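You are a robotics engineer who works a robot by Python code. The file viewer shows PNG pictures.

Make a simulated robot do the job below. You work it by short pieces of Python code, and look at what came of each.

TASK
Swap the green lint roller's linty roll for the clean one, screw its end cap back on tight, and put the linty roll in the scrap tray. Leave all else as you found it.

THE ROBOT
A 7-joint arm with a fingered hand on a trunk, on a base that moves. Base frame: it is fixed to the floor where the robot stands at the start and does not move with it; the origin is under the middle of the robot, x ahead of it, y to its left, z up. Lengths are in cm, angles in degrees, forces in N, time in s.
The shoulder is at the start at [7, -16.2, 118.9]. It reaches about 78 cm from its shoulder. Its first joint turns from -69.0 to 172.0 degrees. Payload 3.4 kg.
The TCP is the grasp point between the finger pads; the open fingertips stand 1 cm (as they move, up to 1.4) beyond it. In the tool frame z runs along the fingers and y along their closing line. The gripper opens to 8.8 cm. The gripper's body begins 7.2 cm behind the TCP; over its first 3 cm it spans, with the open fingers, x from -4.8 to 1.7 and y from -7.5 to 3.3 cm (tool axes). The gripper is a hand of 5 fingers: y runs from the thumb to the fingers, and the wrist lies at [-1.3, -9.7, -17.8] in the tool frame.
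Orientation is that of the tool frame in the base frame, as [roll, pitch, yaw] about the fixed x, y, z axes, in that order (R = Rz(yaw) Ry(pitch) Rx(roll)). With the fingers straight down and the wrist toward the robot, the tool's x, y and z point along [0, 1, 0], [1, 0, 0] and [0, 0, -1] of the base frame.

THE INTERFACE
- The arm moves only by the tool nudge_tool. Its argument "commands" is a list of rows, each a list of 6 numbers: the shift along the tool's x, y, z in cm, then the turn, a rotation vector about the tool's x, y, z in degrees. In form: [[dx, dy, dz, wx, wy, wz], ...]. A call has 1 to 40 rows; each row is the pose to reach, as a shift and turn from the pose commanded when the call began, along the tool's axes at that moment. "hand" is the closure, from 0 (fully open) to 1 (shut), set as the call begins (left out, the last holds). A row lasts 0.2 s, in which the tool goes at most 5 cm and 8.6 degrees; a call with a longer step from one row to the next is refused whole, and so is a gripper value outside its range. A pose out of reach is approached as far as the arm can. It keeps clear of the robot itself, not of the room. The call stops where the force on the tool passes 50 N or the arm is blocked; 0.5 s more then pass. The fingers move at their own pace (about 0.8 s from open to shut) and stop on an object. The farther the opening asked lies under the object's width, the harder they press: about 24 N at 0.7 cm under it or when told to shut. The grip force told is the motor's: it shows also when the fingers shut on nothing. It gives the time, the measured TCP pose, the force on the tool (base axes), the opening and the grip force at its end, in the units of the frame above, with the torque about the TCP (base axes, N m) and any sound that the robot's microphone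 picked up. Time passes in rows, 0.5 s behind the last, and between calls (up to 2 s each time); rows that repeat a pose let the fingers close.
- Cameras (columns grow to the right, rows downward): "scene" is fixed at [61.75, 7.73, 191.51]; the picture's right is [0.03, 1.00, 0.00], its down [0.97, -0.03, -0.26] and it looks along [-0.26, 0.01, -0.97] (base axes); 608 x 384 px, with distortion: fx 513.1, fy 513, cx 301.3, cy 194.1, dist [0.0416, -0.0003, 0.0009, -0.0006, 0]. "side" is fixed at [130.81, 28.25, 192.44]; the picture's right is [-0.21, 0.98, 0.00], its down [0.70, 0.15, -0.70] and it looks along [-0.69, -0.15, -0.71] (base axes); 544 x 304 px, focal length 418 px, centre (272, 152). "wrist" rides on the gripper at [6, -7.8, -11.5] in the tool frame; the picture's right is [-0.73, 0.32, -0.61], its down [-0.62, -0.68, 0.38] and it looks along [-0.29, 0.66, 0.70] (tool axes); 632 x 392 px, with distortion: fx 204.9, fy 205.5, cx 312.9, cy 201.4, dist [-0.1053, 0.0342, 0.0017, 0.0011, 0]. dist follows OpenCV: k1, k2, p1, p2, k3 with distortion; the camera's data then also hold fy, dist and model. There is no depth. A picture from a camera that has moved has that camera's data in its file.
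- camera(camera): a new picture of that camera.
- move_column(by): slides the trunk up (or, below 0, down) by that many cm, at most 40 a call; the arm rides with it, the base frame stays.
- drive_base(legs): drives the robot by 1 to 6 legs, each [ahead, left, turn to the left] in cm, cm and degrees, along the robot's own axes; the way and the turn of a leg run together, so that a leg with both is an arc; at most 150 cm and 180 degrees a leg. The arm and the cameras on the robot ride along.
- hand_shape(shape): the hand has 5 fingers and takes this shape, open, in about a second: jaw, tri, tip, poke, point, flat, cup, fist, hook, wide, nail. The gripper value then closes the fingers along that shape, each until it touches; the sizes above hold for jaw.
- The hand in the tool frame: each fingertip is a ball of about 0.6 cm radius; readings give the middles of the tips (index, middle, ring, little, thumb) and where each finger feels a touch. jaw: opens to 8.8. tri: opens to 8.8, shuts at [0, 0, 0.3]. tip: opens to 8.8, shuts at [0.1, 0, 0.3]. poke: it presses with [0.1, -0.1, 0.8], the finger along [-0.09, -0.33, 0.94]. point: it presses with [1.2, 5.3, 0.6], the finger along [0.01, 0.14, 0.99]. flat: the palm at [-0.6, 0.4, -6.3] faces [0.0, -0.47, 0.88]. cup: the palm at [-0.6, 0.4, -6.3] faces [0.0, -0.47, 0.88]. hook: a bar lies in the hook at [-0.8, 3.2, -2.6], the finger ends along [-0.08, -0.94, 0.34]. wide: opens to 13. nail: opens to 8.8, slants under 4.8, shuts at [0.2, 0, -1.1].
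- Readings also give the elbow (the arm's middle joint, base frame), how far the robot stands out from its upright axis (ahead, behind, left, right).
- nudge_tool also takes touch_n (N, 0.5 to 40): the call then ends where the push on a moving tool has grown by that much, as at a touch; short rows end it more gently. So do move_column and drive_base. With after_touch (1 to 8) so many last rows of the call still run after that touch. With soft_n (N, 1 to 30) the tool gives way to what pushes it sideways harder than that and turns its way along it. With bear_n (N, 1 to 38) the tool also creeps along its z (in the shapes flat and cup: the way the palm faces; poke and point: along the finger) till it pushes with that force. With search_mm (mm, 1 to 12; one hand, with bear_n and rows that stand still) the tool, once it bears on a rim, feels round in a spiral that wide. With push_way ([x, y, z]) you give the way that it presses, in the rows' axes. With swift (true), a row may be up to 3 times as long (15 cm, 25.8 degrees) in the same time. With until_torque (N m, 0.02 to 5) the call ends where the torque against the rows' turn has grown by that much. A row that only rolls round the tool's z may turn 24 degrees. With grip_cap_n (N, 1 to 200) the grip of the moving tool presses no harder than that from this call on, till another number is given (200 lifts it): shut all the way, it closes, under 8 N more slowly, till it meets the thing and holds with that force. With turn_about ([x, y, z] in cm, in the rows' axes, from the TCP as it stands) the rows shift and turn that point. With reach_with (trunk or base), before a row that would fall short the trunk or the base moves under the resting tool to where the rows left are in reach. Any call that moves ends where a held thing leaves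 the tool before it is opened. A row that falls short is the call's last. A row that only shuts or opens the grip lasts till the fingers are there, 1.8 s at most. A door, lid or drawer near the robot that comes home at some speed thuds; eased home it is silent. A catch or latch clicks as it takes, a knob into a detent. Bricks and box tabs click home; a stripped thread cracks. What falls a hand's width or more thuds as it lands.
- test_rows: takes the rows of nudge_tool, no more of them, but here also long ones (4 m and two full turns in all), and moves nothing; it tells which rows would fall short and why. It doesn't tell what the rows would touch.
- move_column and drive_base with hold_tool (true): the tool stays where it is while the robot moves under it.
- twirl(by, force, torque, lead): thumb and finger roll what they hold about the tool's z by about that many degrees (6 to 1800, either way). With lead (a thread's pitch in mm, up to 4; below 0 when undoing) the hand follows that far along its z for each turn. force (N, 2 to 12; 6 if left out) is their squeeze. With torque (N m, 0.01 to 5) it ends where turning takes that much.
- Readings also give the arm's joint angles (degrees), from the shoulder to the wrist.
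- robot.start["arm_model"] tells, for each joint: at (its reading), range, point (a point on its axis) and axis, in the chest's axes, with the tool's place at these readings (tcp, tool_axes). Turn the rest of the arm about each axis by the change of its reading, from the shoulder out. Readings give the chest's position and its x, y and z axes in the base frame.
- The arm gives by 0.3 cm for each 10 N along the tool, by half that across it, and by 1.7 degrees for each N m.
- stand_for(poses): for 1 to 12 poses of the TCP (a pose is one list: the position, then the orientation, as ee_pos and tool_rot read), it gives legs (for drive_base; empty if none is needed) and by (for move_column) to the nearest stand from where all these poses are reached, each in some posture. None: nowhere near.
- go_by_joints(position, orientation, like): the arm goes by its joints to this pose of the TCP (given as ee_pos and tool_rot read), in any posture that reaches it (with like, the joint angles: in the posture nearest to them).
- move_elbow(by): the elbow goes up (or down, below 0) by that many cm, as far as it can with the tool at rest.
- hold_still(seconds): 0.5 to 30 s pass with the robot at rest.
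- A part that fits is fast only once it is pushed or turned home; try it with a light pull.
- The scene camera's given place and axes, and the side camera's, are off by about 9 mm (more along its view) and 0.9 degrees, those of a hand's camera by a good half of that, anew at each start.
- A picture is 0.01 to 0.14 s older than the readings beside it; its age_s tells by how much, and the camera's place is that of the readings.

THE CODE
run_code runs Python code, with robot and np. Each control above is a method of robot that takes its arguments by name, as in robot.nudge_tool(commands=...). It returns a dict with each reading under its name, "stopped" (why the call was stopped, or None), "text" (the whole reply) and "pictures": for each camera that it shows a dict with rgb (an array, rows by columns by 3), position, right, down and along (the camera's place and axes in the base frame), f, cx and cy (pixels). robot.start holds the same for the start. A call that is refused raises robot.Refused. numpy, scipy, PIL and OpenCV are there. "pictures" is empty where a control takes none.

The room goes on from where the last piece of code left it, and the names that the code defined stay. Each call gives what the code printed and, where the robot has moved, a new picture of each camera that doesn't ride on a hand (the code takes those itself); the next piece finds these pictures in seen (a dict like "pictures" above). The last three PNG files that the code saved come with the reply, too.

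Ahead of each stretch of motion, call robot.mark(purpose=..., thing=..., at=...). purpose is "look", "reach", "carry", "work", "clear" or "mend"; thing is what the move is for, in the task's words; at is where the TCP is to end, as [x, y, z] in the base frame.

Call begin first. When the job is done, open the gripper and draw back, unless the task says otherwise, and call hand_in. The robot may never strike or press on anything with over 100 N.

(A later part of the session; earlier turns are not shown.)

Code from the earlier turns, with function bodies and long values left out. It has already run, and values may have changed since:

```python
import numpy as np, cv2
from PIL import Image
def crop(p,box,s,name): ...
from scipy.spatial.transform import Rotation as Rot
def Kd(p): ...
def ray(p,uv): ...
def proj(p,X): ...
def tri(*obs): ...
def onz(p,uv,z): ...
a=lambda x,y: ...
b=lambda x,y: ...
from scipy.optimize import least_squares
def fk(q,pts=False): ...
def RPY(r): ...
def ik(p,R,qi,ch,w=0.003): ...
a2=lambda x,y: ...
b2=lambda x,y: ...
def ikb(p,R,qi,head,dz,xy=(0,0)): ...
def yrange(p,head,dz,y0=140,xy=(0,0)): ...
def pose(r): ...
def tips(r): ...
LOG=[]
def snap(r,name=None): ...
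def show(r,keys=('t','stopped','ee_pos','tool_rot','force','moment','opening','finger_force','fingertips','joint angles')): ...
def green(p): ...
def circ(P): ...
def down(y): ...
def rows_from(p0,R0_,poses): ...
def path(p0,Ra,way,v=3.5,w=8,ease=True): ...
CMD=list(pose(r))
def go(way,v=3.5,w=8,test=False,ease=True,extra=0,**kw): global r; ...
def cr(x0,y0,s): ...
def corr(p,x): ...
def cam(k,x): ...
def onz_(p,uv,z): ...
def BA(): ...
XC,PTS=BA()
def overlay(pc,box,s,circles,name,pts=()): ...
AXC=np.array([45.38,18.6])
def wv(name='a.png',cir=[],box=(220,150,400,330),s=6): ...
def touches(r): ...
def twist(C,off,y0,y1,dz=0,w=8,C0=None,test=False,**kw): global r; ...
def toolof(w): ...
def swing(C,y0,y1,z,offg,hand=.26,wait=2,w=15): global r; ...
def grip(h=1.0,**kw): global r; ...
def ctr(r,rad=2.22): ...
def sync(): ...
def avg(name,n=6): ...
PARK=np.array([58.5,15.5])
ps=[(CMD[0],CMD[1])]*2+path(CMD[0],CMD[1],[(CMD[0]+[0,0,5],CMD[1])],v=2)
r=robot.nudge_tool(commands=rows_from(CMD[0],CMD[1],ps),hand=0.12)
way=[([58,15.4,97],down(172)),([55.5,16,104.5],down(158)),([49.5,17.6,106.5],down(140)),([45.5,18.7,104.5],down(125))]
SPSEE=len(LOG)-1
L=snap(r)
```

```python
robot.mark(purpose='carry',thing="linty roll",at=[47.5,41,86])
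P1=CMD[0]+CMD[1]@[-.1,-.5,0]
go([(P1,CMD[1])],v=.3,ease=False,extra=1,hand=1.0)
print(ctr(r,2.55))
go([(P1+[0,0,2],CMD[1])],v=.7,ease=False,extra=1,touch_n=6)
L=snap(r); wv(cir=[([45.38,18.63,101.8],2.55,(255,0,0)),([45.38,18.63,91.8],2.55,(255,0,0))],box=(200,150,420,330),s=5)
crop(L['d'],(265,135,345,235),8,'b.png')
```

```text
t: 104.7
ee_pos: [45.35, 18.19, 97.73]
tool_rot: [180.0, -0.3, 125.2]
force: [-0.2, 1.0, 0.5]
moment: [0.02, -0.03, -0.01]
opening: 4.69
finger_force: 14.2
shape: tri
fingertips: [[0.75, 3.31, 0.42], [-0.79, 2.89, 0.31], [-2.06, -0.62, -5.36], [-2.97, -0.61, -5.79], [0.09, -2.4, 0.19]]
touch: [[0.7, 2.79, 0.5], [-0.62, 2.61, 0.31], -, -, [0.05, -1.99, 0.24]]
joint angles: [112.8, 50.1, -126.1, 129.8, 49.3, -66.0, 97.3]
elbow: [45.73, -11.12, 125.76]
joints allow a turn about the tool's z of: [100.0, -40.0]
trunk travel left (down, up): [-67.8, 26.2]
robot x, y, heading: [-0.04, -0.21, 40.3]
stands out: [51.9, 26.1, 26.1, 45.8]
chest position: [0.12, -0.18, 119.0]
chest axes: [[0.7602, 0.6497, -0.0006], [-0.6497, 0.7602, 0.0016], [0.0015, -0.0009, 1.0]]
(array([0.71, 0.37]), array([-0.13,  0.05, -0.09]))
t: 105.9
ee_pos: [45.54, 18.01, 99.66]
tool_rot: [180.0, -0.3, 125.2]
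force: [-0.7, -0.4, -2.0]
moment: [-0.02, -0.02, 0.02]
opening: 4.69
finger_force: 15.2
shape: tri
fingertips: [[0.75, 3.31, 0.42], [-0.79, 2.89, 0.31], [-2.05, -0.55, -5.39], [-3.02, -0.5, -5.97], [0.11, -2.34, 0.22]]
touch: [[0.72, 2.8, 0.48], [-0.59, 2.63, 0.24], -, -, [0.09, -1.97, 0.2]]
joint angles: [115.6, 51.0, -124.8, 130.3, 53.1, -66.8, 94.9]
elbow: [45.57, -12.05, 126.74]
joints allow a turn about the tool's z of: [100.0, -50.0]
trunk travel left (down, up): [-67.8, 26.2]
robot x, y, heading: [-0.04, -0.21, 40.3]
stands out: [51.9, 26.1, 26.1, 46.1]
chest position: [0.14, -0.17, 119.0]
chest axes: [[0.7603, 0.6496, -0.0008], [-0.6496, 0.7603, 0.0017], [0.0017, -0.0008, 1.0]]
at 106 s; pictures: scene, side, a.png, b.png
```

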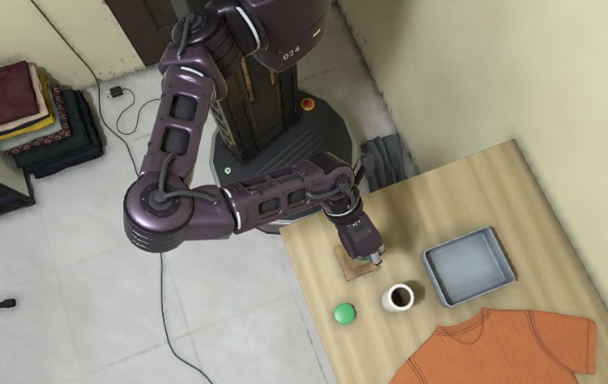

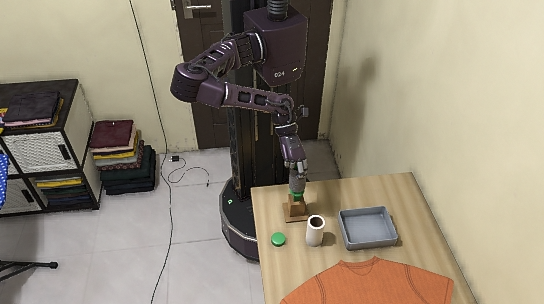

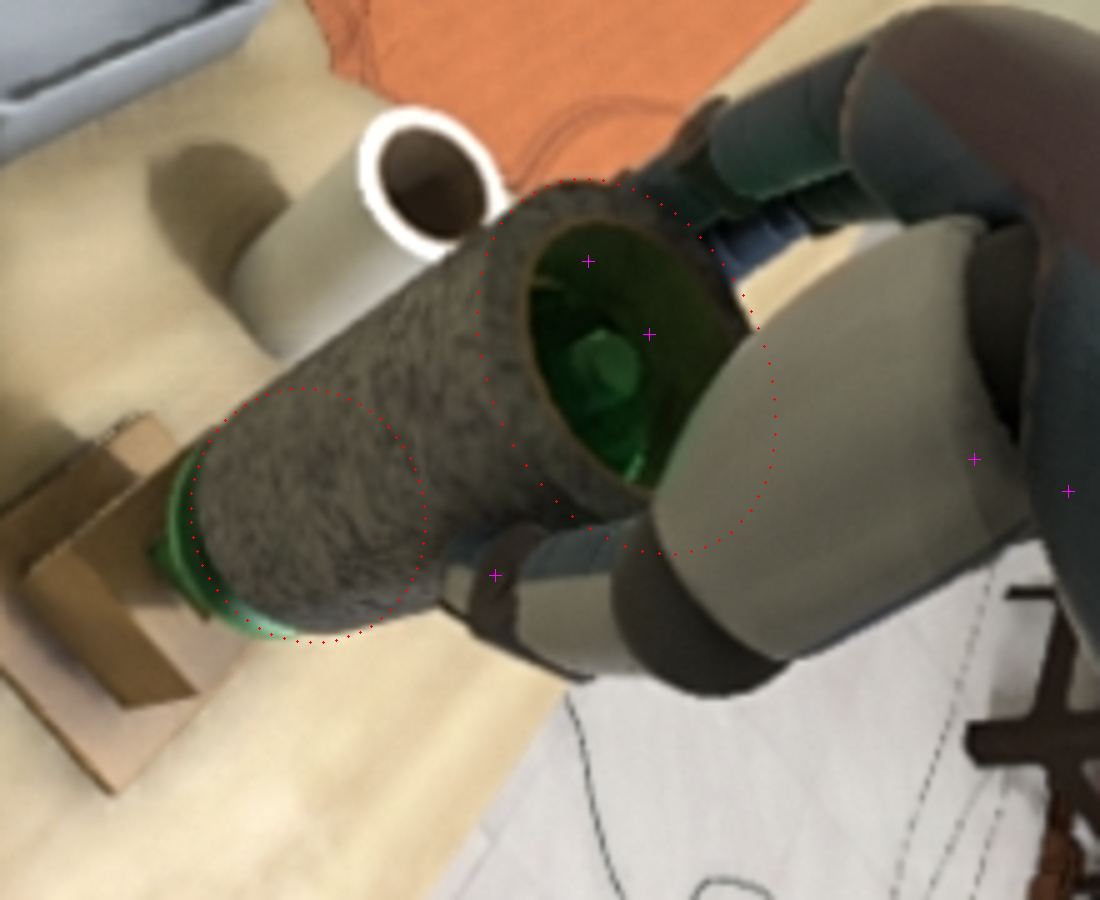

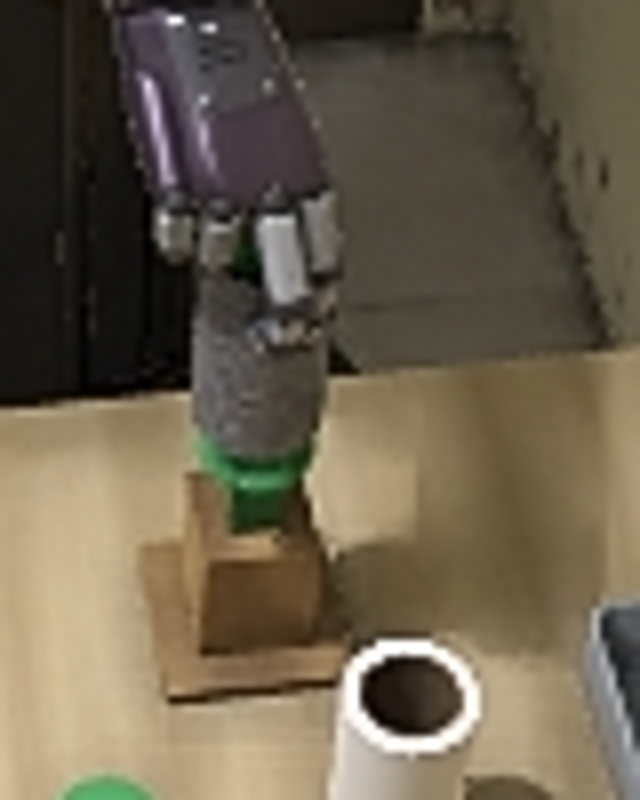

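```python
go([(CMD[0]+[0,0,5],CMD[1])],v=1.0,ease=False,extra=1)
L=snap(r); wv(cir=[([45.38,18.63,106.8],2.55,(255,0,0)),([45.38,18.63,96.8],2.55,(255,0,0)),([45.38,18.63,89.8],2.3,(255,255,0))],box=(180,150,420,330),s=5)
crop(L['d'],(265,135,345,235),8,'b.png')
```

```text
t: 107.4
ee_pos: [45.41, 18.25, 104.53]
tool_rot: [180.0, -0.3, 125.2]
force: [0.0, -0.2, -0.5]
moment: [0.03, -0.02, 0.01]
opening: 4.65
finger_force: 14.4
shape: tri
fingertips: [[0.79, 3.25, 0.49], [-0.66, 2.91, 0.28], [-2.1, -0.37, -5.52], [-3.02, -0.5, -5.97], [-0.03, -2.35, 0.32]]
touch: [[0.63, 2.84, 0.5], [-0.55, 2.57, 0.29], -, -, [-0.13, -2.01, 0.3]]
joint angles: [121.8, 51.6, -120.9, 129.7, 63.3, -69.1, 89.1]
elbow: [44.65, -12.4, 128.86]
joints allow a turn about the tool's z of: [90.0, -140.0]
trunk travel left (down, up): [-67.8, 26.2]
robot x, y, heading: [-0.04, -0.21, 40.3]
stands out: [51.9, 26.1, 26.1, 46.2]
chest position: [0.12, -0.18, 119.0]
chest axes: [[0.7602, 0.6496, -0.0006], [-0.6496, 0.7602, 0.0017], [0.0016, -0.0009, 1.0]]
at 107 s; pictures: scene, side, a.png, b.png
```

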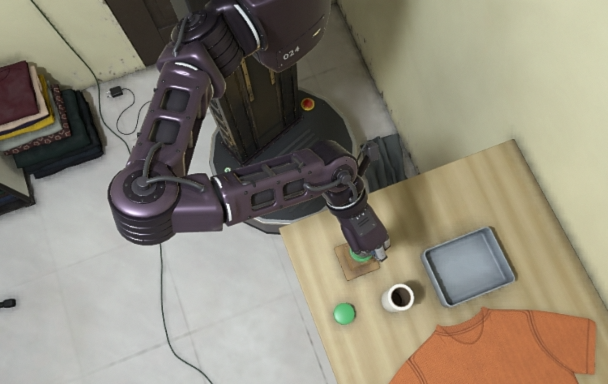

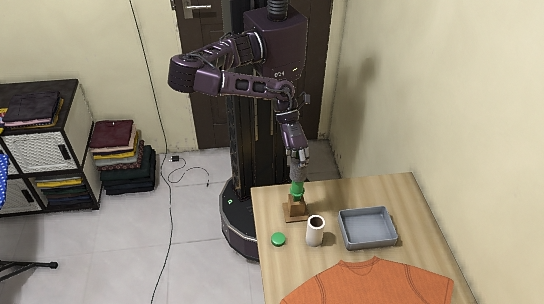

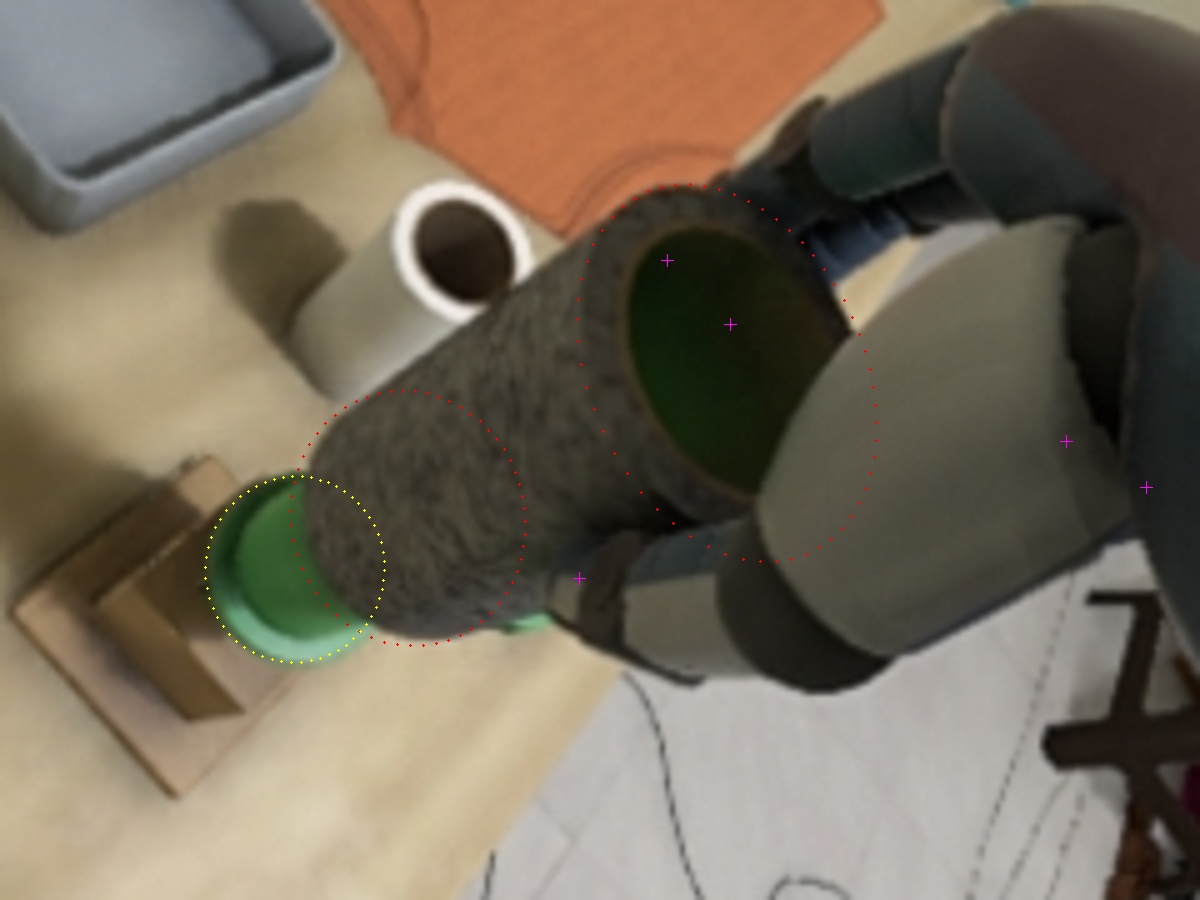

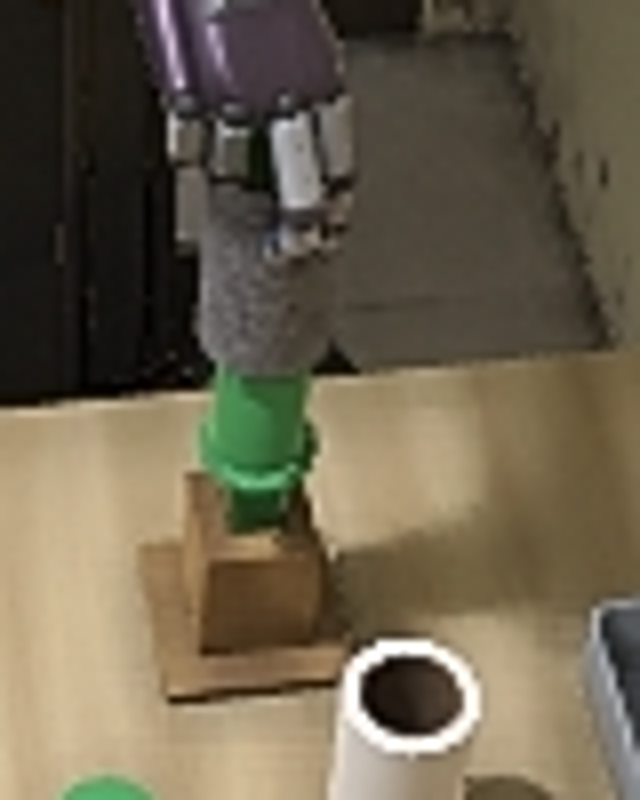

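```python
TR=np.array([47.6,41.2])
robot.mark(purpose='carry',thing="linty roll",at=[47.6,41.2,86.2])
c0=CMD[0].copy()
way=[(c0+[0,0,5.3],CMD[1]),(c0+[0.2,2.5,6.3],down(124)),([46.3,28,108.5],down(122)),([47.3,37,101],down(120)),([*TR,94],down(120)),([*TR,88],down(120))]
go(way,test=True)
```

```text
every row is in reach
fingertips at the last pose, as now bent (base frame): [[50.1, 43.4, 87.5], [50.5, 42.0, 87.7], [48.4, 39.1, 93.5], [48.8, 38.2, 93.9], [45.6, 39.8, 87.7]]
at 107 s; pictures: scene, side
```

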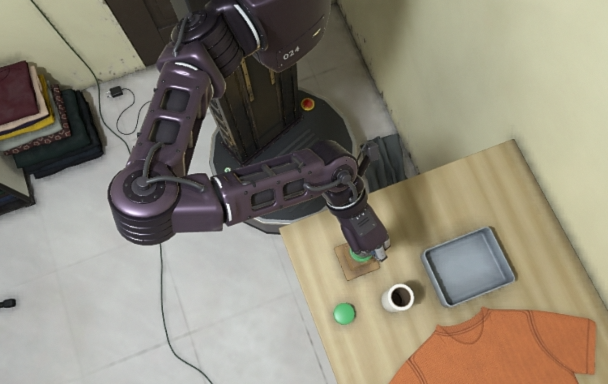

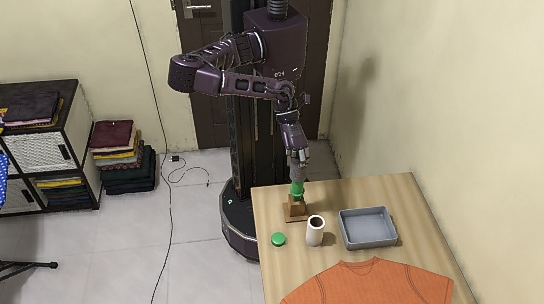

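```python
Hh=Rot.from_euler('z',40.4,degrees=True).as_matrix()
def clear(P,R,qi):
    q,e=ikb(P,R,qi,40.4,0); pts=[Hh@(x+[0,-.2,118.9]) for x in fk(q,1)[2]]
    el,wr=pts[3],pts[5]; s=np.linspace(0,1,30)[:,None]; ln=np.vstack([el+(wr-el)*s,wr+(P-wr)*s,[P+R@[6,-7.8,-11.5]]])
    d=np.sqrt(((ln[:,:2]-AXC)**2).sum(1)+np.maximum(ln[:,2]-100.6,0)**2)
    return q,round(e,2),el.round(0),wr.round(0),d[:30].min().round(1),d[30:60].min().round(1),d[-1].round(1)
q=np.array(r['joint angles'])
for P,R in way+[([*TR,86],down(120))]:
    o=clear(np.array(P),R,q); q=o[0]; print(o[1:])
```

```text
(np.float64(0.0), array([ 44., -14., 131.]), array([ 38.,  12., 128.]), np.float64(29.0), np.float64(9.4), np.float64(23.2))
(np.float64(0.0), array([ 44., -11., 132.]), array([ 38.,  14., 129.]), np.float64(29.4), np.float64(10.6), np.float64(24.2))
(np.float64(0.0), array([ 44.,  -3., 132.]), array([ 39.,  22., 126.]), np.float64(26.7), np.float64(12.3), np.float64(23.7))
(np.float64(0.0), array([ 42.,   6., 127.]), array([ 40.,  31., 119.]), np.float64(21.7), np.float64(17.6), np.float64(24.3))
(np.float64(0.0), array([ 40.,  11., 121.]), array([ 40.,  35., 112.]), np.float64(17.3), np.float64(19.6), np.float64(25.5))
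(np.float64(0.0), array([ 40.,  12., 117.]), array([ 40.,  35., 106.]), np.float64(13.3), np.float64(18.2), np.float64(25.1))
(np.float64(0.0), array([ 39.,  12., 116.]), array([ 40.,  35., 104.]), np.float64(12.1), np.float64(17.9), np.float64(25.1))
at 107 s; pictures: none, as the robot has not moved
```

```python
ps=path(CMD[0],CMD[1],way[:1],v=1.5,ease=False)
ps+=path(*ps[-1],way[1:4]+[([*TR,92],down(120))],v=3.2)
r=robot.nudge_tool(commands=rows_from(CMD[0],CMD[1],ps)); show(r); CMD[:]=ps[-1]
L=snap(r,'a.png')
crop(L['d'],(245,85,405,265),5,'b.png')
```

```text
t: 111.0
ee_pos: [47.86, 41.06, 91.98]
tool_rot: [-179.5, -0.1, 120.1]
force: [-0.2, 0.1, -1.1]
moment: [0.04, -0.01, 0.0]
opening: 4.63
finger_force: 15.0
shape: tri
fingertips: [[0.71, 3.31, 0.53], [-0.77, 2.92, 0.33], [-2.1, -0.37, -5.52], [-3.02, -0.5, -5.97], [0.09, -2.28, 0.22]]
touch: [[0.69, 2.75, 0.54], [-0.59, 2.62, 0.28], -, -, [0.07, -1.86, 0.18]]
joint angles: [93.8, 8.5, -117.1, 69.7, 63.1, -58.4, 87.2]
elbow: [40.39, 10.97, 119.72]
joints allow a turn about the tool's z of: [50.0, -40.0]
trunk travel left (down, up): [-67.8, 26.2]
robot x, y, heading: [-0.04, -0.21, 40.3]
stands out: [68.6, 26.1, 26.1, 26.1]
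chest position: [0.2, -0.02, 118.9]
chest axes: [[0.7603, 0.6496, -0.0014], [-0.6496, 0.7603, 0.0009], [0.0016, 0.0002, 1.0]]
at 111 s; pictures: scene, side, a.png, b.png
```

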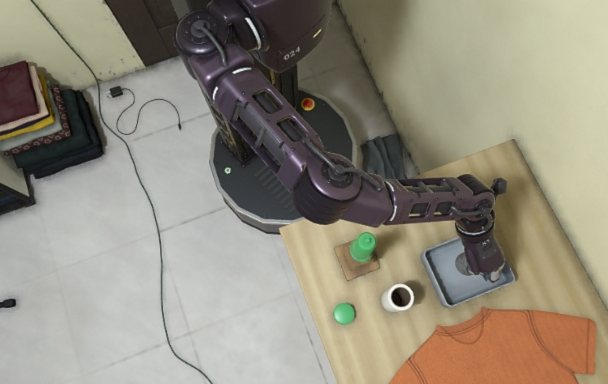

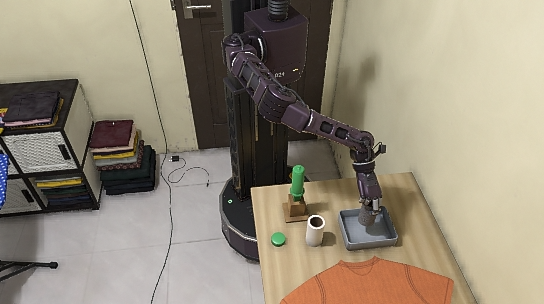

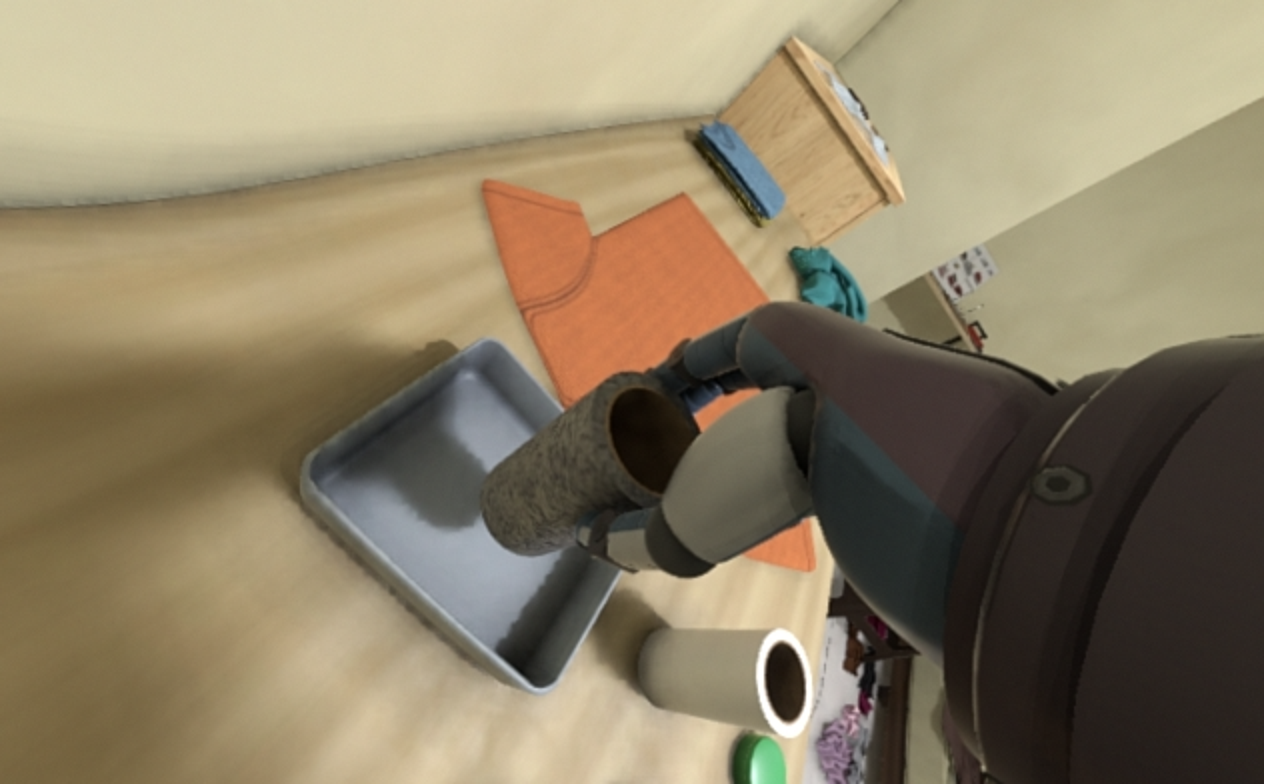

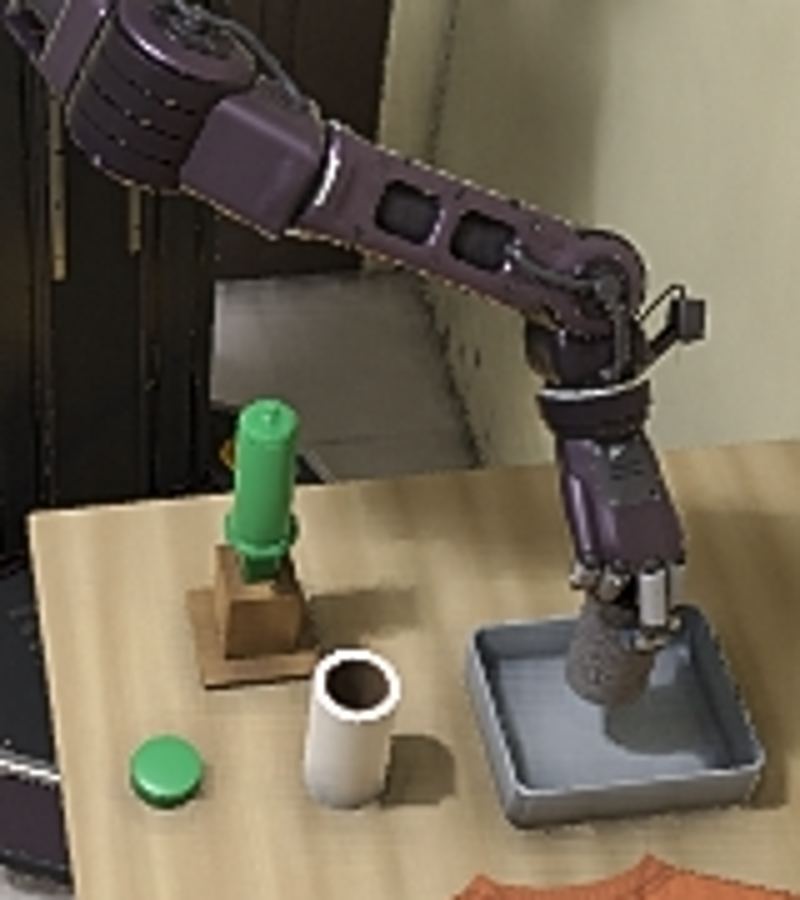

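```python
go([([*TR,87.3],down(120)),([*TR,85.2],down(120))],v=.5,ease=False,touch_n=2.5)
L=snap(r); wv(cir=[],box=(140,150,420,360),s=4)
```

```text
t: 114.2
ee_pos: [47.78, 41.16, 86.33]
tool_rot: [-179.5, -0.1, 120.1]
force: [0.1, 0.6, 0.8]
moment: [0.0, 0.0, -0.03]
opening: 4.64
finger_force: 15.3
shape: tri
fingertips: [[0.71, 3.31, 0.53], [-0.85, 2.79, 0.3], [-2.1, -0.37, -5.52], [-3.02, -0.5, -5.97], [0.06, -2.43, 0.18]]
touch: [[0.56, 2.72, 0.55], [-0.62, 2.59, 0.34], -, -, [0.03, -1.96, 0.24]]
joint angles: [86.2, 5.9, -118.7, 63.4, 57.9, -54.2, 89.4]
elbow: [40.06, 11.45, 116.29]
joints allow a turn about the tool's z of: [40.0, -40.0]
trunk travel left (down, up): [-67.5, 26.5]
robot x, y, heading: [-0.04, -0.21, 40.3]
stands out: [68.6, 26.1, 26.1, 26.1]
chest position: [0.09, -0.01, 119.18]
chest axes: [[0.7602, 0.6496, -0.0013], [-0.6496, 0.7602, 0.0008], [0.0015, 0.0002, 1.0]]
stopped in row 14: the force on the tool changed by as much as was asked; the commanded pose now lies on the row's line, as far along as the tool got
at 114 s; pictures: scene, side, a.png
```

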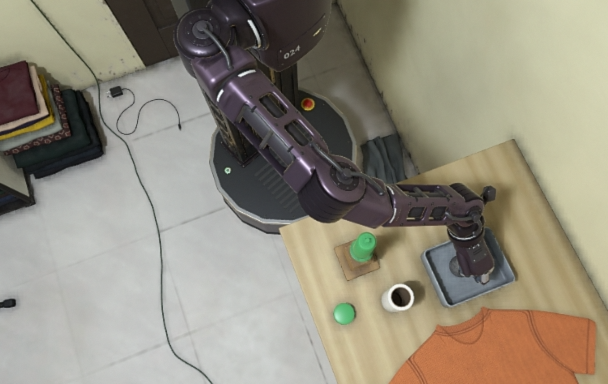

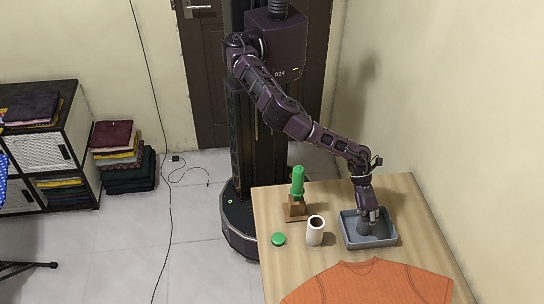

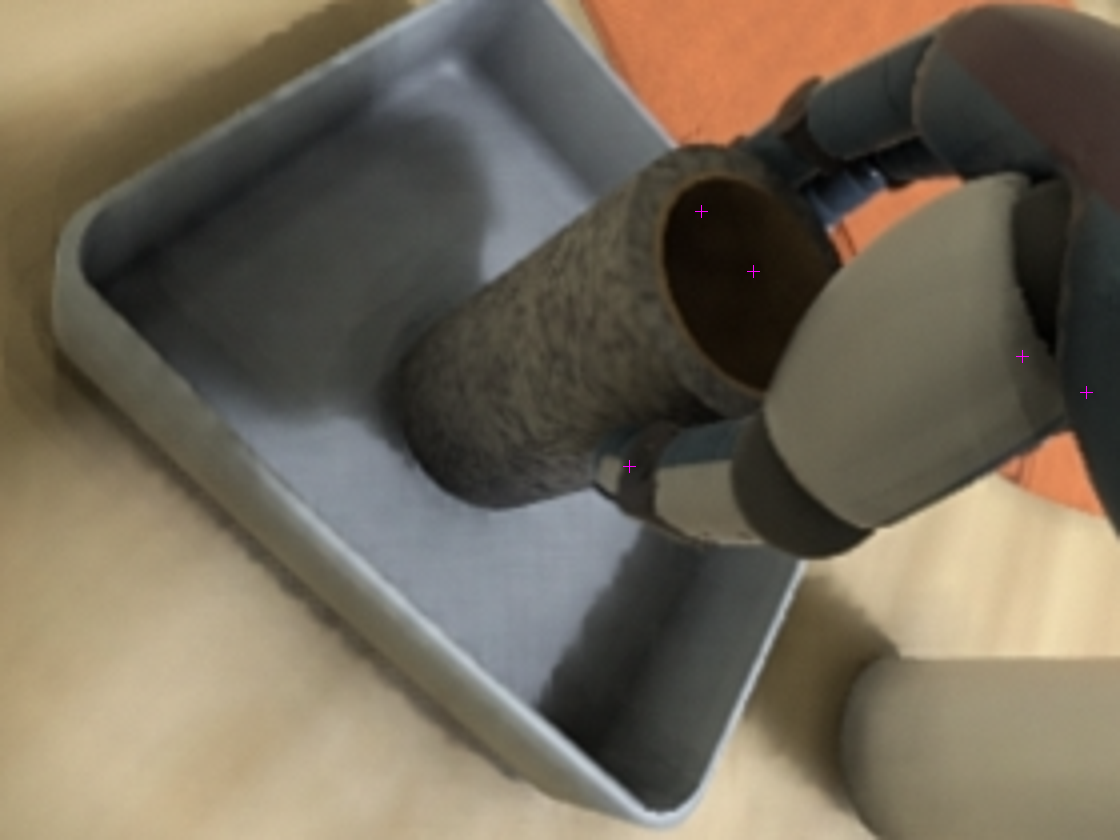

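```python
for y in (50,60,70,80,90):
    o=clear(np.array([54.76,26.2,86]),down(y),np.array(r['joint angles'])); print(y,o[0].round(0),o[1:])
Sa=avg('scene');Da=avg('side')
cs=[([45.38,18.63,99.9],1.55,(255,0,0)),([45.38,18.63,99.4],1.8,(255,255,0)),([45.38,18.63,100.7],.45,(0,0,255)),([45.38,18.63,89.8],2.3,(255,0,255))]
overlay(corr(Sa,XC[:6]),(335,220,395,280),14,cs,'a.png')
overlay(corr(Da,XC[6:12]),(275,155,320,215),16,cs,'b.png')
overlay(cam(SPSEE,XC),(240,215,310,290),13,cs+[([45.38,18.63,99.8],2.55,(255,0,0)),([45.38,18.63,99.8],1.87,(0,255,255))],'c.png')
```

```text
50 [  90.   11. -129.   60.   81.  -81.  135.] (np.float64(0.0), array([ 41.,   9., 117.]), array([ 47.,  31., 104.]), np.float64(9.4), np.float64(11.5), np.float64(18.7))
60 [  89.   16. -123.   68.   70.  -81.  131.] (np.float64(0.0), array([ 43.,   7., 117.]), array([ 46.,  30., 104.]), np.float64(8.4), np.float64(10.6), np.float64(17.6))
70 [  88.   19. -121.   74.   64.  -78.  126.] (np.float64(0.0), array([ 44.,   6., 117.]), array([ 45.,  28., 104.]), np.float64(7.6), np.float64(9.5), np.float64(16.4))
80 [  89.   22. -121.   79.   59.  -74.  121.] (np.float64(0.0), array([ 44.,   4., 117.]), array([ 45.,  27., 104.]), np.float64(6.8), np.float64(8.1), np.float64(15.1))
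90 [  90.   25. -122.   83.   54.  -69.  115.] (np.float64(0.0), array([ 45.,   2., 117.]), array([ 45.,  25., 104.]), np.float64(6.0), np.float64(6.6), np.float64(13.7))
at 114 s; pictures: a.png, b.png, c.png
```

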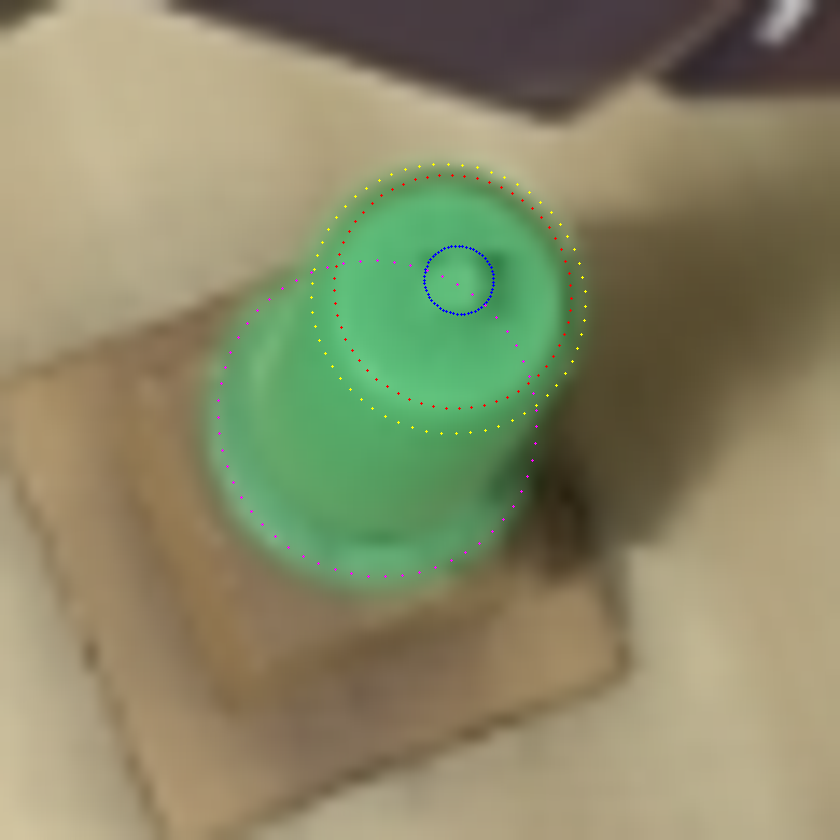

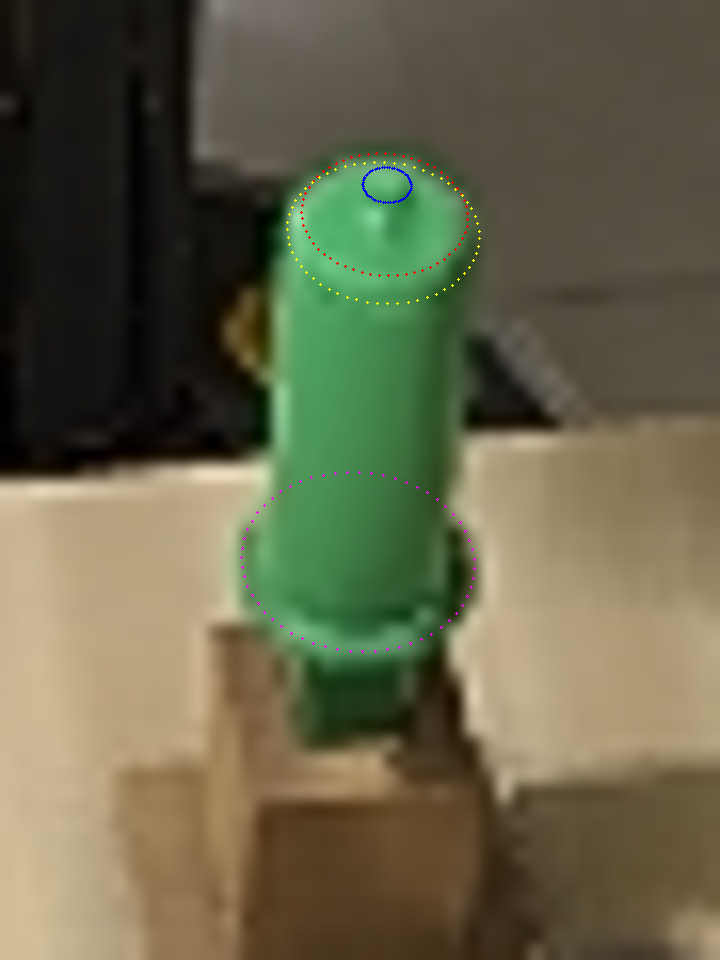

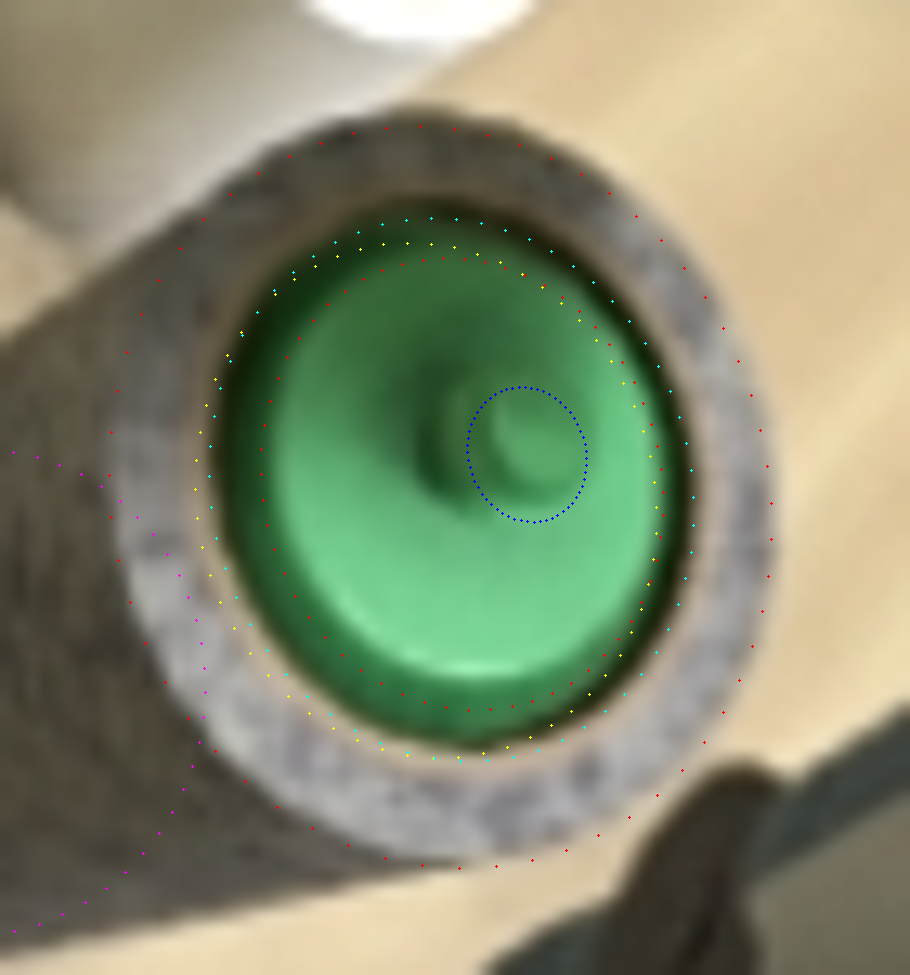

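```python
q=np.array([90,40,-110,80,120,-50,-50.])
for y in (180,190,200,210,220):
    o=clear(np.array([54.76,26.2,85.8]),down(y),q); print(y,o[0].round(0),o[1:])
CL=np.array([54.76,26.2])
c0=CMD[0].copy()
way=[(c0+[0,0,6],CMD[1]),([50,37,97],down(135)),([54,29.5,99],down(175)),([55,26.2,97],down(205)),([55,26.2,93],down(210))]
q=np.array(r['joint angles'])
for P,R in path(CMD[0],CMD[1],way):
    o=clear(np.array(P),R,q); q=o[0]; print(P.round(1),o[1:])
go(way+[([55,26.2,85.8],down(210))],test=True)
```

```text
180 [  85.   39. -114.   72.  117.  -29.  -33.] (np.float64(0.0), array([ 46.,  -5., 115.]), array([ 56.,  17., 104.]), np.float64(11.2), np.float64(10.3), np.float64(3.4))
190 [  80.   38. -106.   66.  123.  -38.  -52.] (np.float64(0.0), array([ 46.,  -4., 114.]), array([ 58.,  17., 104.]), np.float64(12.5), np.float64(11.2), np.float64(5.0))
200 [  78.   36. -101.   58.  128.  -48.  -66.] (np.float64(0.0), array([ 46.,  -3., 113.]), array([ 59.,  18., 104.]), np.float64(13.2), np.float64(11.8), np.float64(6.7))
210 [ 77.  32. -99.  49. 131. -58. -79.] (np.float64(0.0), array([ 45.,  -1., 112.]), array([ 61.,  18., 104.]), np.float64(13.4), np.float64(12.1), np.float64(8.4))
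220 [ 76.  26. -97.  37. 132. -69. -92.] (np.float64(0.01), array([ 44.,   2., 112.]), array([ 62.,  20., 104.]), np.float64(12.8), np.float64(12.1), np.float64(10.0))
[47.8 41.2 88. ] (np.float64(0.0), array([ 40.,  11., 117.]), array([ 40.,  35., 106.]), np.float64(12.8), np.float64(18.2), np.float64(25.0))
[47.8 41.2 91.2] (np.float64(0.0), array([ 40.,  11., 119.]), array([ 40.,  35., 109.]), np.float64(14.9), np.float64(18.9), np.float64(25.0))
[48.5 39.8 93.8] (np.float64(0.0), array([ 42.,   9., 121.]), array([ 41.,  33., 112.]), np.float64(16.0), np.float64(17.7), np.float64(23.2))
[49.6 37.8 96.1] (np.float64(0.0), array([ 43.,   6., 122.]), array([ 43.,  30., 114.]), np.float64(16.5), np.float64(16.0), np.float64(20.5))
[50.5 36.2 97.2] (np.float64(0.0), array([ 44.,   3., 123.]), array([ 45.,  28., 115.]), np.float64(16.6), np.float64(14.7), np.float64(18.1))
[51.2 34.8 97.6] (np.float64(0.0), array([ 45.,   1., 123.]), array([ 47.,  26., 115.]), np.float64(16.4), np.float64(13.6), np.float64(15.8))
[51.9 33.4 98. ] (np.float64(0.0), array([ 46.,  -1., 123.]), array([ 49.,  24., 116.]), np.float64(16.4), np.float64(12.9), np.float64(13.8))
[52.7 32.  98.3] (np.float64(0.0), array([ 46.,  -3., 122.]), array([ 51.,  22., 116.]), np.float64(16.9), np.float64(12.5), np.float64(12.1))
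[53.4 30.6 98.7] (np.float64(0.0), array([ 46.,  -4., 121.]), array([ 53.,  21., 116.]), np.float64(17.7), np.float64(12.4), np.float64(11.1))
[54.1 29.3 98.9] (np.float64(0.0), array([ 47.,  -5., 120.]), array([ 55.,  20., 117.]), np.float64(18.6), np.float64(12.4), np.float64(10.6))
[54.3 28.5 98.4] (np.float64(0.0), array([ 47.,  -5., 119.]), array([ 56.,  19., 116.]), np.float64(18.8), np.float64(12.2), np.float64(10.1))
[54.5 27.7 97.9] (np.float64(0.0), array([ 47.,  -5., 118.]), array([ 58.,  18., 116.]), np.float64(19.2), np.float64(12.2), np.float64(10.0))
[54.8 26.9 97.4] (np.float64(0.0), array([ 47.,  -5., 118.]), array([ 59.,  18., 115.]), np.float64(19.5), np.float64(12.2), np.float64(10.5))
[55.  26.2 96.4] (np.float64(0.0), array([ 46.,  -4., 117.]), array([ 60.,  18., 114.]), np.float64(19.3), np.float64(12.2), np.float64(10.7))
[55.  26.2 94.1] (np.float64(0.0), array([ 46.,  -3., 115.]), array([ 61.,  18., 112.]), np.float64(17.9), np.float64(12.3), np.float64(9.8))
[55.  26.2 93. ] (np.float64(0.0), array([ 46.,  -3., 115.]), array([ 61.,  18., 111.]), np.float64(17.2), np.float64(12.3), np.float64(9.4))
every row is in reach
fingertips at the last pose, as now bent (base frame): [[52.6, 28.7, 85.4], [54.2, 29.0, 85.6], [56.9, 26.9, 91.4], [57.8, 27.3, 91.8], [56.1, 24.1, 85.7]]
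at 114 s; pictures: scene, side
```

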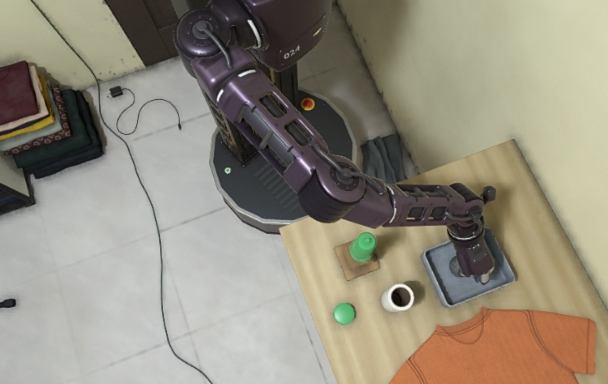

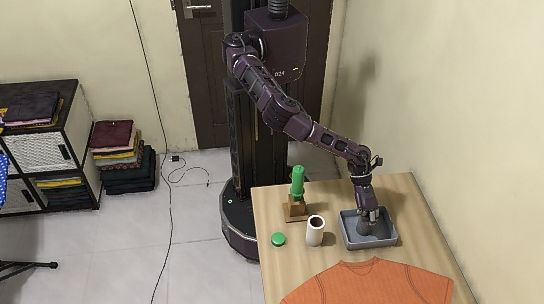

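```python
robot.mark(purpose='clear',thing="linty roll",at=[47.8,41.2,92.3])
ps=[(CMD[0],CMD[1])]*3+path(CMD[0],CMD[1],way[:1],v=2,ease=False)
r=robot.nudge_tool(commands=rows_from(CMD[0],CMD[1],ps),hand=0.1); show(r); CMD[:]=ps[-1]
robot.mark(purpose='reach',thing="clean roll",at=[55,26.2,85.9])
go(way[1:-1]+[([55,26.2,92],down(210))],v=3.2,w=7.5)
L=snap(r); CLSEE=len(LOG)-1
wv(cir=[([*CL,88.0],2.55,(255,0,0)),([*CL,88.0],1.88,(255,0,0)),([*CL,78.0],2.55,(255,0,0))],box=(180,150,400,330),s=5)
```

```text
t: 116.7
ee_pos: [47.84, 41.16, 92.58]
tool_rot: [-179.5, -0.1, 120.1]
force: [0.3, -0.5, -0.4]
moment: [0.02, 0.0, 0.0]
opening: 7.95
finger_force: 0.1
shape: tri
fingertips: [[0.67, 4.58, 0.44], [-0.71, 4.57, 0.42], [-2.1, -0.56, -4.67], [-2.93, -0.73, -5.18], [-0.01, -4.63, 0.23]]
joint angles: [92.7, 9.0, -114.9, 69.8, 61.6, -59.8, 86.6]
elbow: [40.95, 10.38, 119.45]
joints allow a turn about the tool's z of: [50.0, -90.0]
trunk travel left (down, up): [-67.9, 26.1]
robot x, y, heading: [-0.04, -0.21, 40.3]
stands out: [69.2, 26.1, 26.1, 26.1]
chest position: [0.07, -0.04, 119.18]
chest axes: [[0.7602, 0.6496, -0.001], [-0.6496, 0.7602, 0.0009], [0.0013, 0.0, 1.0]]
t: 120.0
ee_pos: [54.92, 26.26, 91.95]
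tool_rot: [179.8, 0.3, -149.9]
force: [0.6, 0.1, 0.0]
moment: [0.02, -0.01, -0.01]
opening: 7.95
finger_force: 0.1
shape: tri
fingertips: [[0.67, 4.58, 0.44], [-0.71, 4.57, 0.42], [-2.1, -0.56, -4.67], [-2.93, -0.73, -5.18], [-0.01, -4.63, 0.23]]
joint angles: [79.1, 36.0, -90.7, 57.0, 121.5, -62.2, -70.2]
elbow: [46.15, -2.92, 114.7]
joints allow a turn about the tool's z of: [40.0, -20.0]
trunk travel left (down, up): [-67.9, 26.1]
robot x, y, heading: [-0.04, -0.21, 40.3]
stands out: [64.3, 26.1, 26.1, 38.1]
chest position: [0.24, -0.05, 120.02]
chest axes: [[0.7603, 0.6496, -0.0012], [-0.6496, 0.7603, 0.0016], [0.002, -0.0004, 1.0]]
at 120 s; pictures: scene, side, a.png
```

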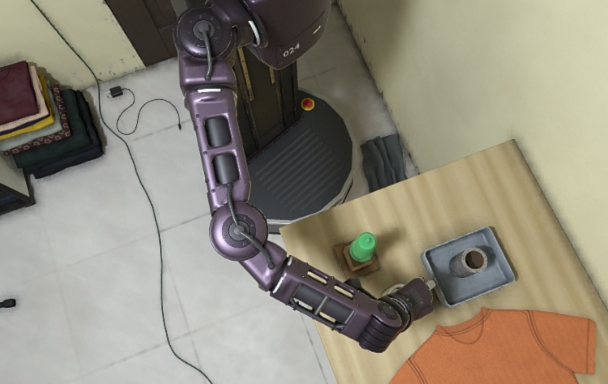

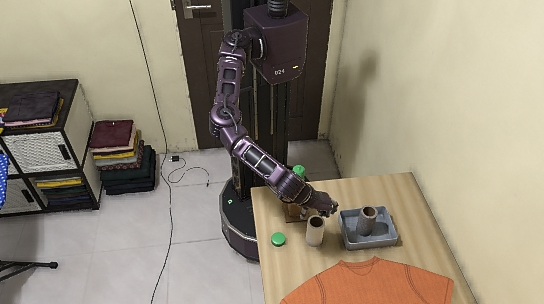

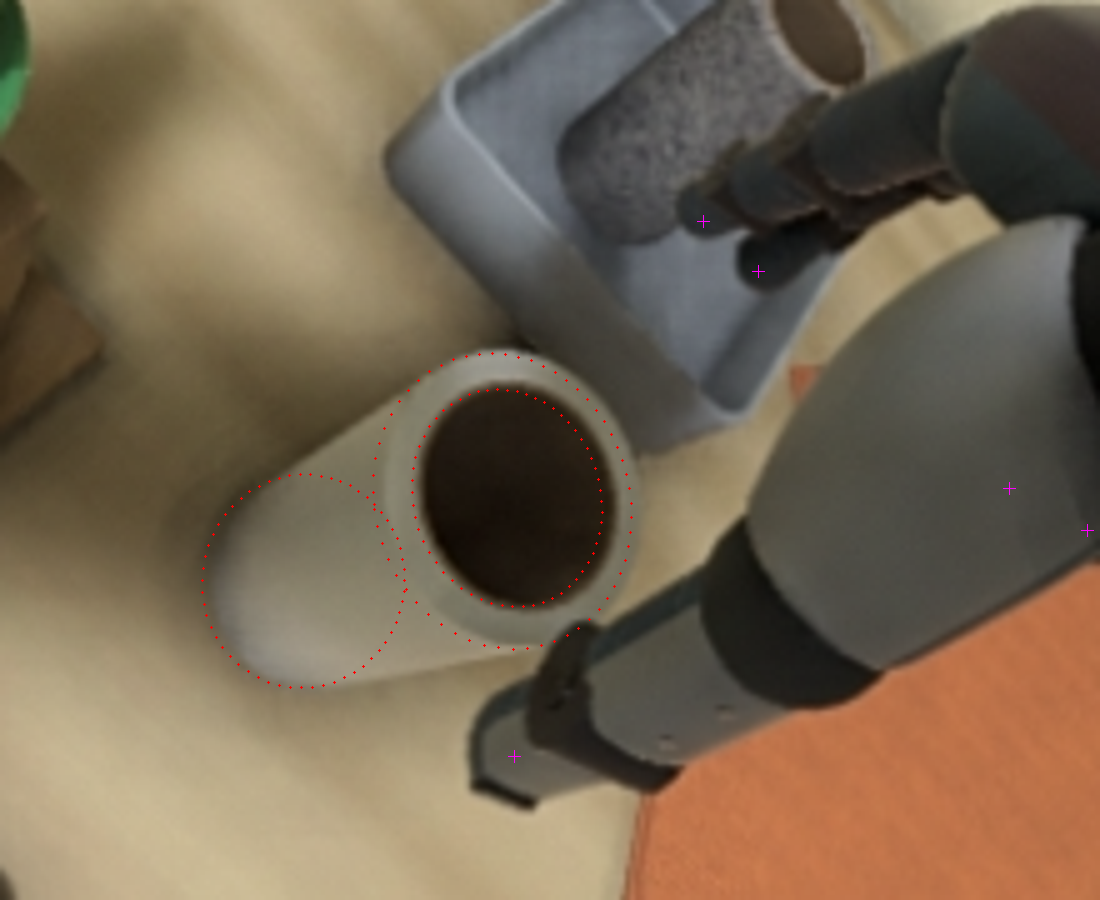

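```python
from scipy.ndimage import map_coordinates, gaussian_filter
Ps=[];Ms=[]
for l in LOG:
    p_,R_=pose(l['r']);w=l['w'];Ps.append(R_.T@(w['position']-p_));Ms.append(R_.T@np.array([w['right'],w['down'],w['along']]).T)
print(np.mean(Ps,0),np.std(Ps,0)); M=np.mean(Ms,0);u,_,vt=np.linalg.svd(M);MCT=u@vt;PCT=np.array([6,-7.8,-11.5]);print(MCT.T.round(3))
def tcam(w):
    q=dict(w);q['position']=PCT.copy();q['right'],q['down'],q['along']=MCT.T;return corr(q,XC[12:18])
def frame(ax):
    z=np.array([ax[0],ax[1],1.]);z/=np.linalg.norm(z);x=np.cross([0,1,0],z);x/=np.linalg.norm(x);return np.array([x,np.cross(z,x),z]).T
def curves(x,model,pc):
    """x: top centre xyz, slopes; model: list of ('c',depth,rad,a0,a1) or ('s',d0,d1,rad,sign)"""
    F=frame(x[3:5]);out=[]
    for m in model:
        if m[0]=='c':
            th=np.radians(np.arange(m[3],m[4],6)); out.append(x[:3]+np.c_[m[2]*np.cos(th),m[2]*np.sin(th),0*th+m[1]]@F.T)
        else:
            c=F.T@(pc['position']-x[:3]);a0=np.arctan2(c[1],c[0])+m[4]*np.arccos(m[3]/np.hypot(*c[:2]));d=np.linspace(m[1],m[2],12)
            out.append(x[:3]+np.c_[0*d+m[3]*np.cos(a0),0*d+m[3]*np.sin(a0),d]@F.T)
    return out
def fitcyl(pc,x0,model,prior,name,box=(180,150,400,330),s=5,rng=(4,3,2,1.5)):
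    im=gaussian_filter(pc['rgb'].astype(float),(.6,.6,0));x=np.array(x0,float);x0=x.copy()
    for R_ in rng:
        E=[];N=[]
        for C in curves(x,model,pc):
            U=proj(pc,C);T=np.gradient(U,axis=0);n=np.c_[T[:,1],-T[:,0]];n/=np.linalg.norm(n,axis=1)[:,None]
            t=np.arange(-R_,R_+.01,.1);Q=U[:,None]+t[None,:,None]*n[:,None]
            f=lambda Q:np.stack([map_coordinates(im[...,k],[Q[...,1],Q[...,0]],order=3) for k in range(3)],-1)
            g=np.linalg.norm(f(Q+.5*n[:,None])-f(Q-.5*n[:,None]),axis=-1);j=g.argmax(1)
            E.append(Q[np.arange(len(U)),j]);N.append(n*((g.max(1)>5)&(j>0)&(j<len(t)-1))[:,None])
        E=np.vstack(E);N=np.vstack(N)
        so=least_squares(lambda y:np.r_[((proj(pc,np.vstack(curves(y,model,pc)))-E)*N).sum(1)/.4,(y-x0)/prior],x,loss='cauchy');x=so.x
    I=np.array(Image.fromarray(pc['rgb']).crop(box).resize(((box[2]-box[0])*s,(box[3]-box[1])*s),Image.BICUBIC))
    for u in (proj(pc,np.vstack(curves(x,model,pc)))+.5-box[:2])*s: cv2.circle(I,(int(u[0]),int(u[1])),1,(255,0,0),-1)
    Image.fromarray(I).save(name); print('fit',x.round(3),'med res',np.median(abs(so.fun))*.4); return x
Wa=avg('wrist',4)
mod=[('c',0,1.87,0,360),('c',0,2.57,-60,170),('c',10,2.57,-130,20),('s',1,9.5,2.57,1),('s',2,9.5,2.57,-1)]
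xr=fitcyl(tcam(Wa),[0.1,0.1,3.9,0,0],mod,np.array([1,1,1,.004,.004]),'a.png')
p_,R_=pose(r);print(p_+R_@xr[:3]); p_,R_=toolof(Wa);print(p_,p_+R_@xr[:3],CMD[0])
```

```text
[  6.01106328  -7.84287013 -11.45670271] [0.12140884 0.13224701 0.08138939]
[[-0.726  0.323 -0.607]
 [-0.624 -0.681  0.384]
 [-0.29   0.657  0.696]]
fit [ 0.059 -0.105  3.527 -0.01   0.02 ] med res 0.3012449829772908
[54.93096193 26.15972673 88.42277313]
[54.82085611 26.23574944 91.96866871] [54.83242533 26.12808552 88.44166163] [55.  26.2 92. ]
at 120 s; pictures: a.png
```

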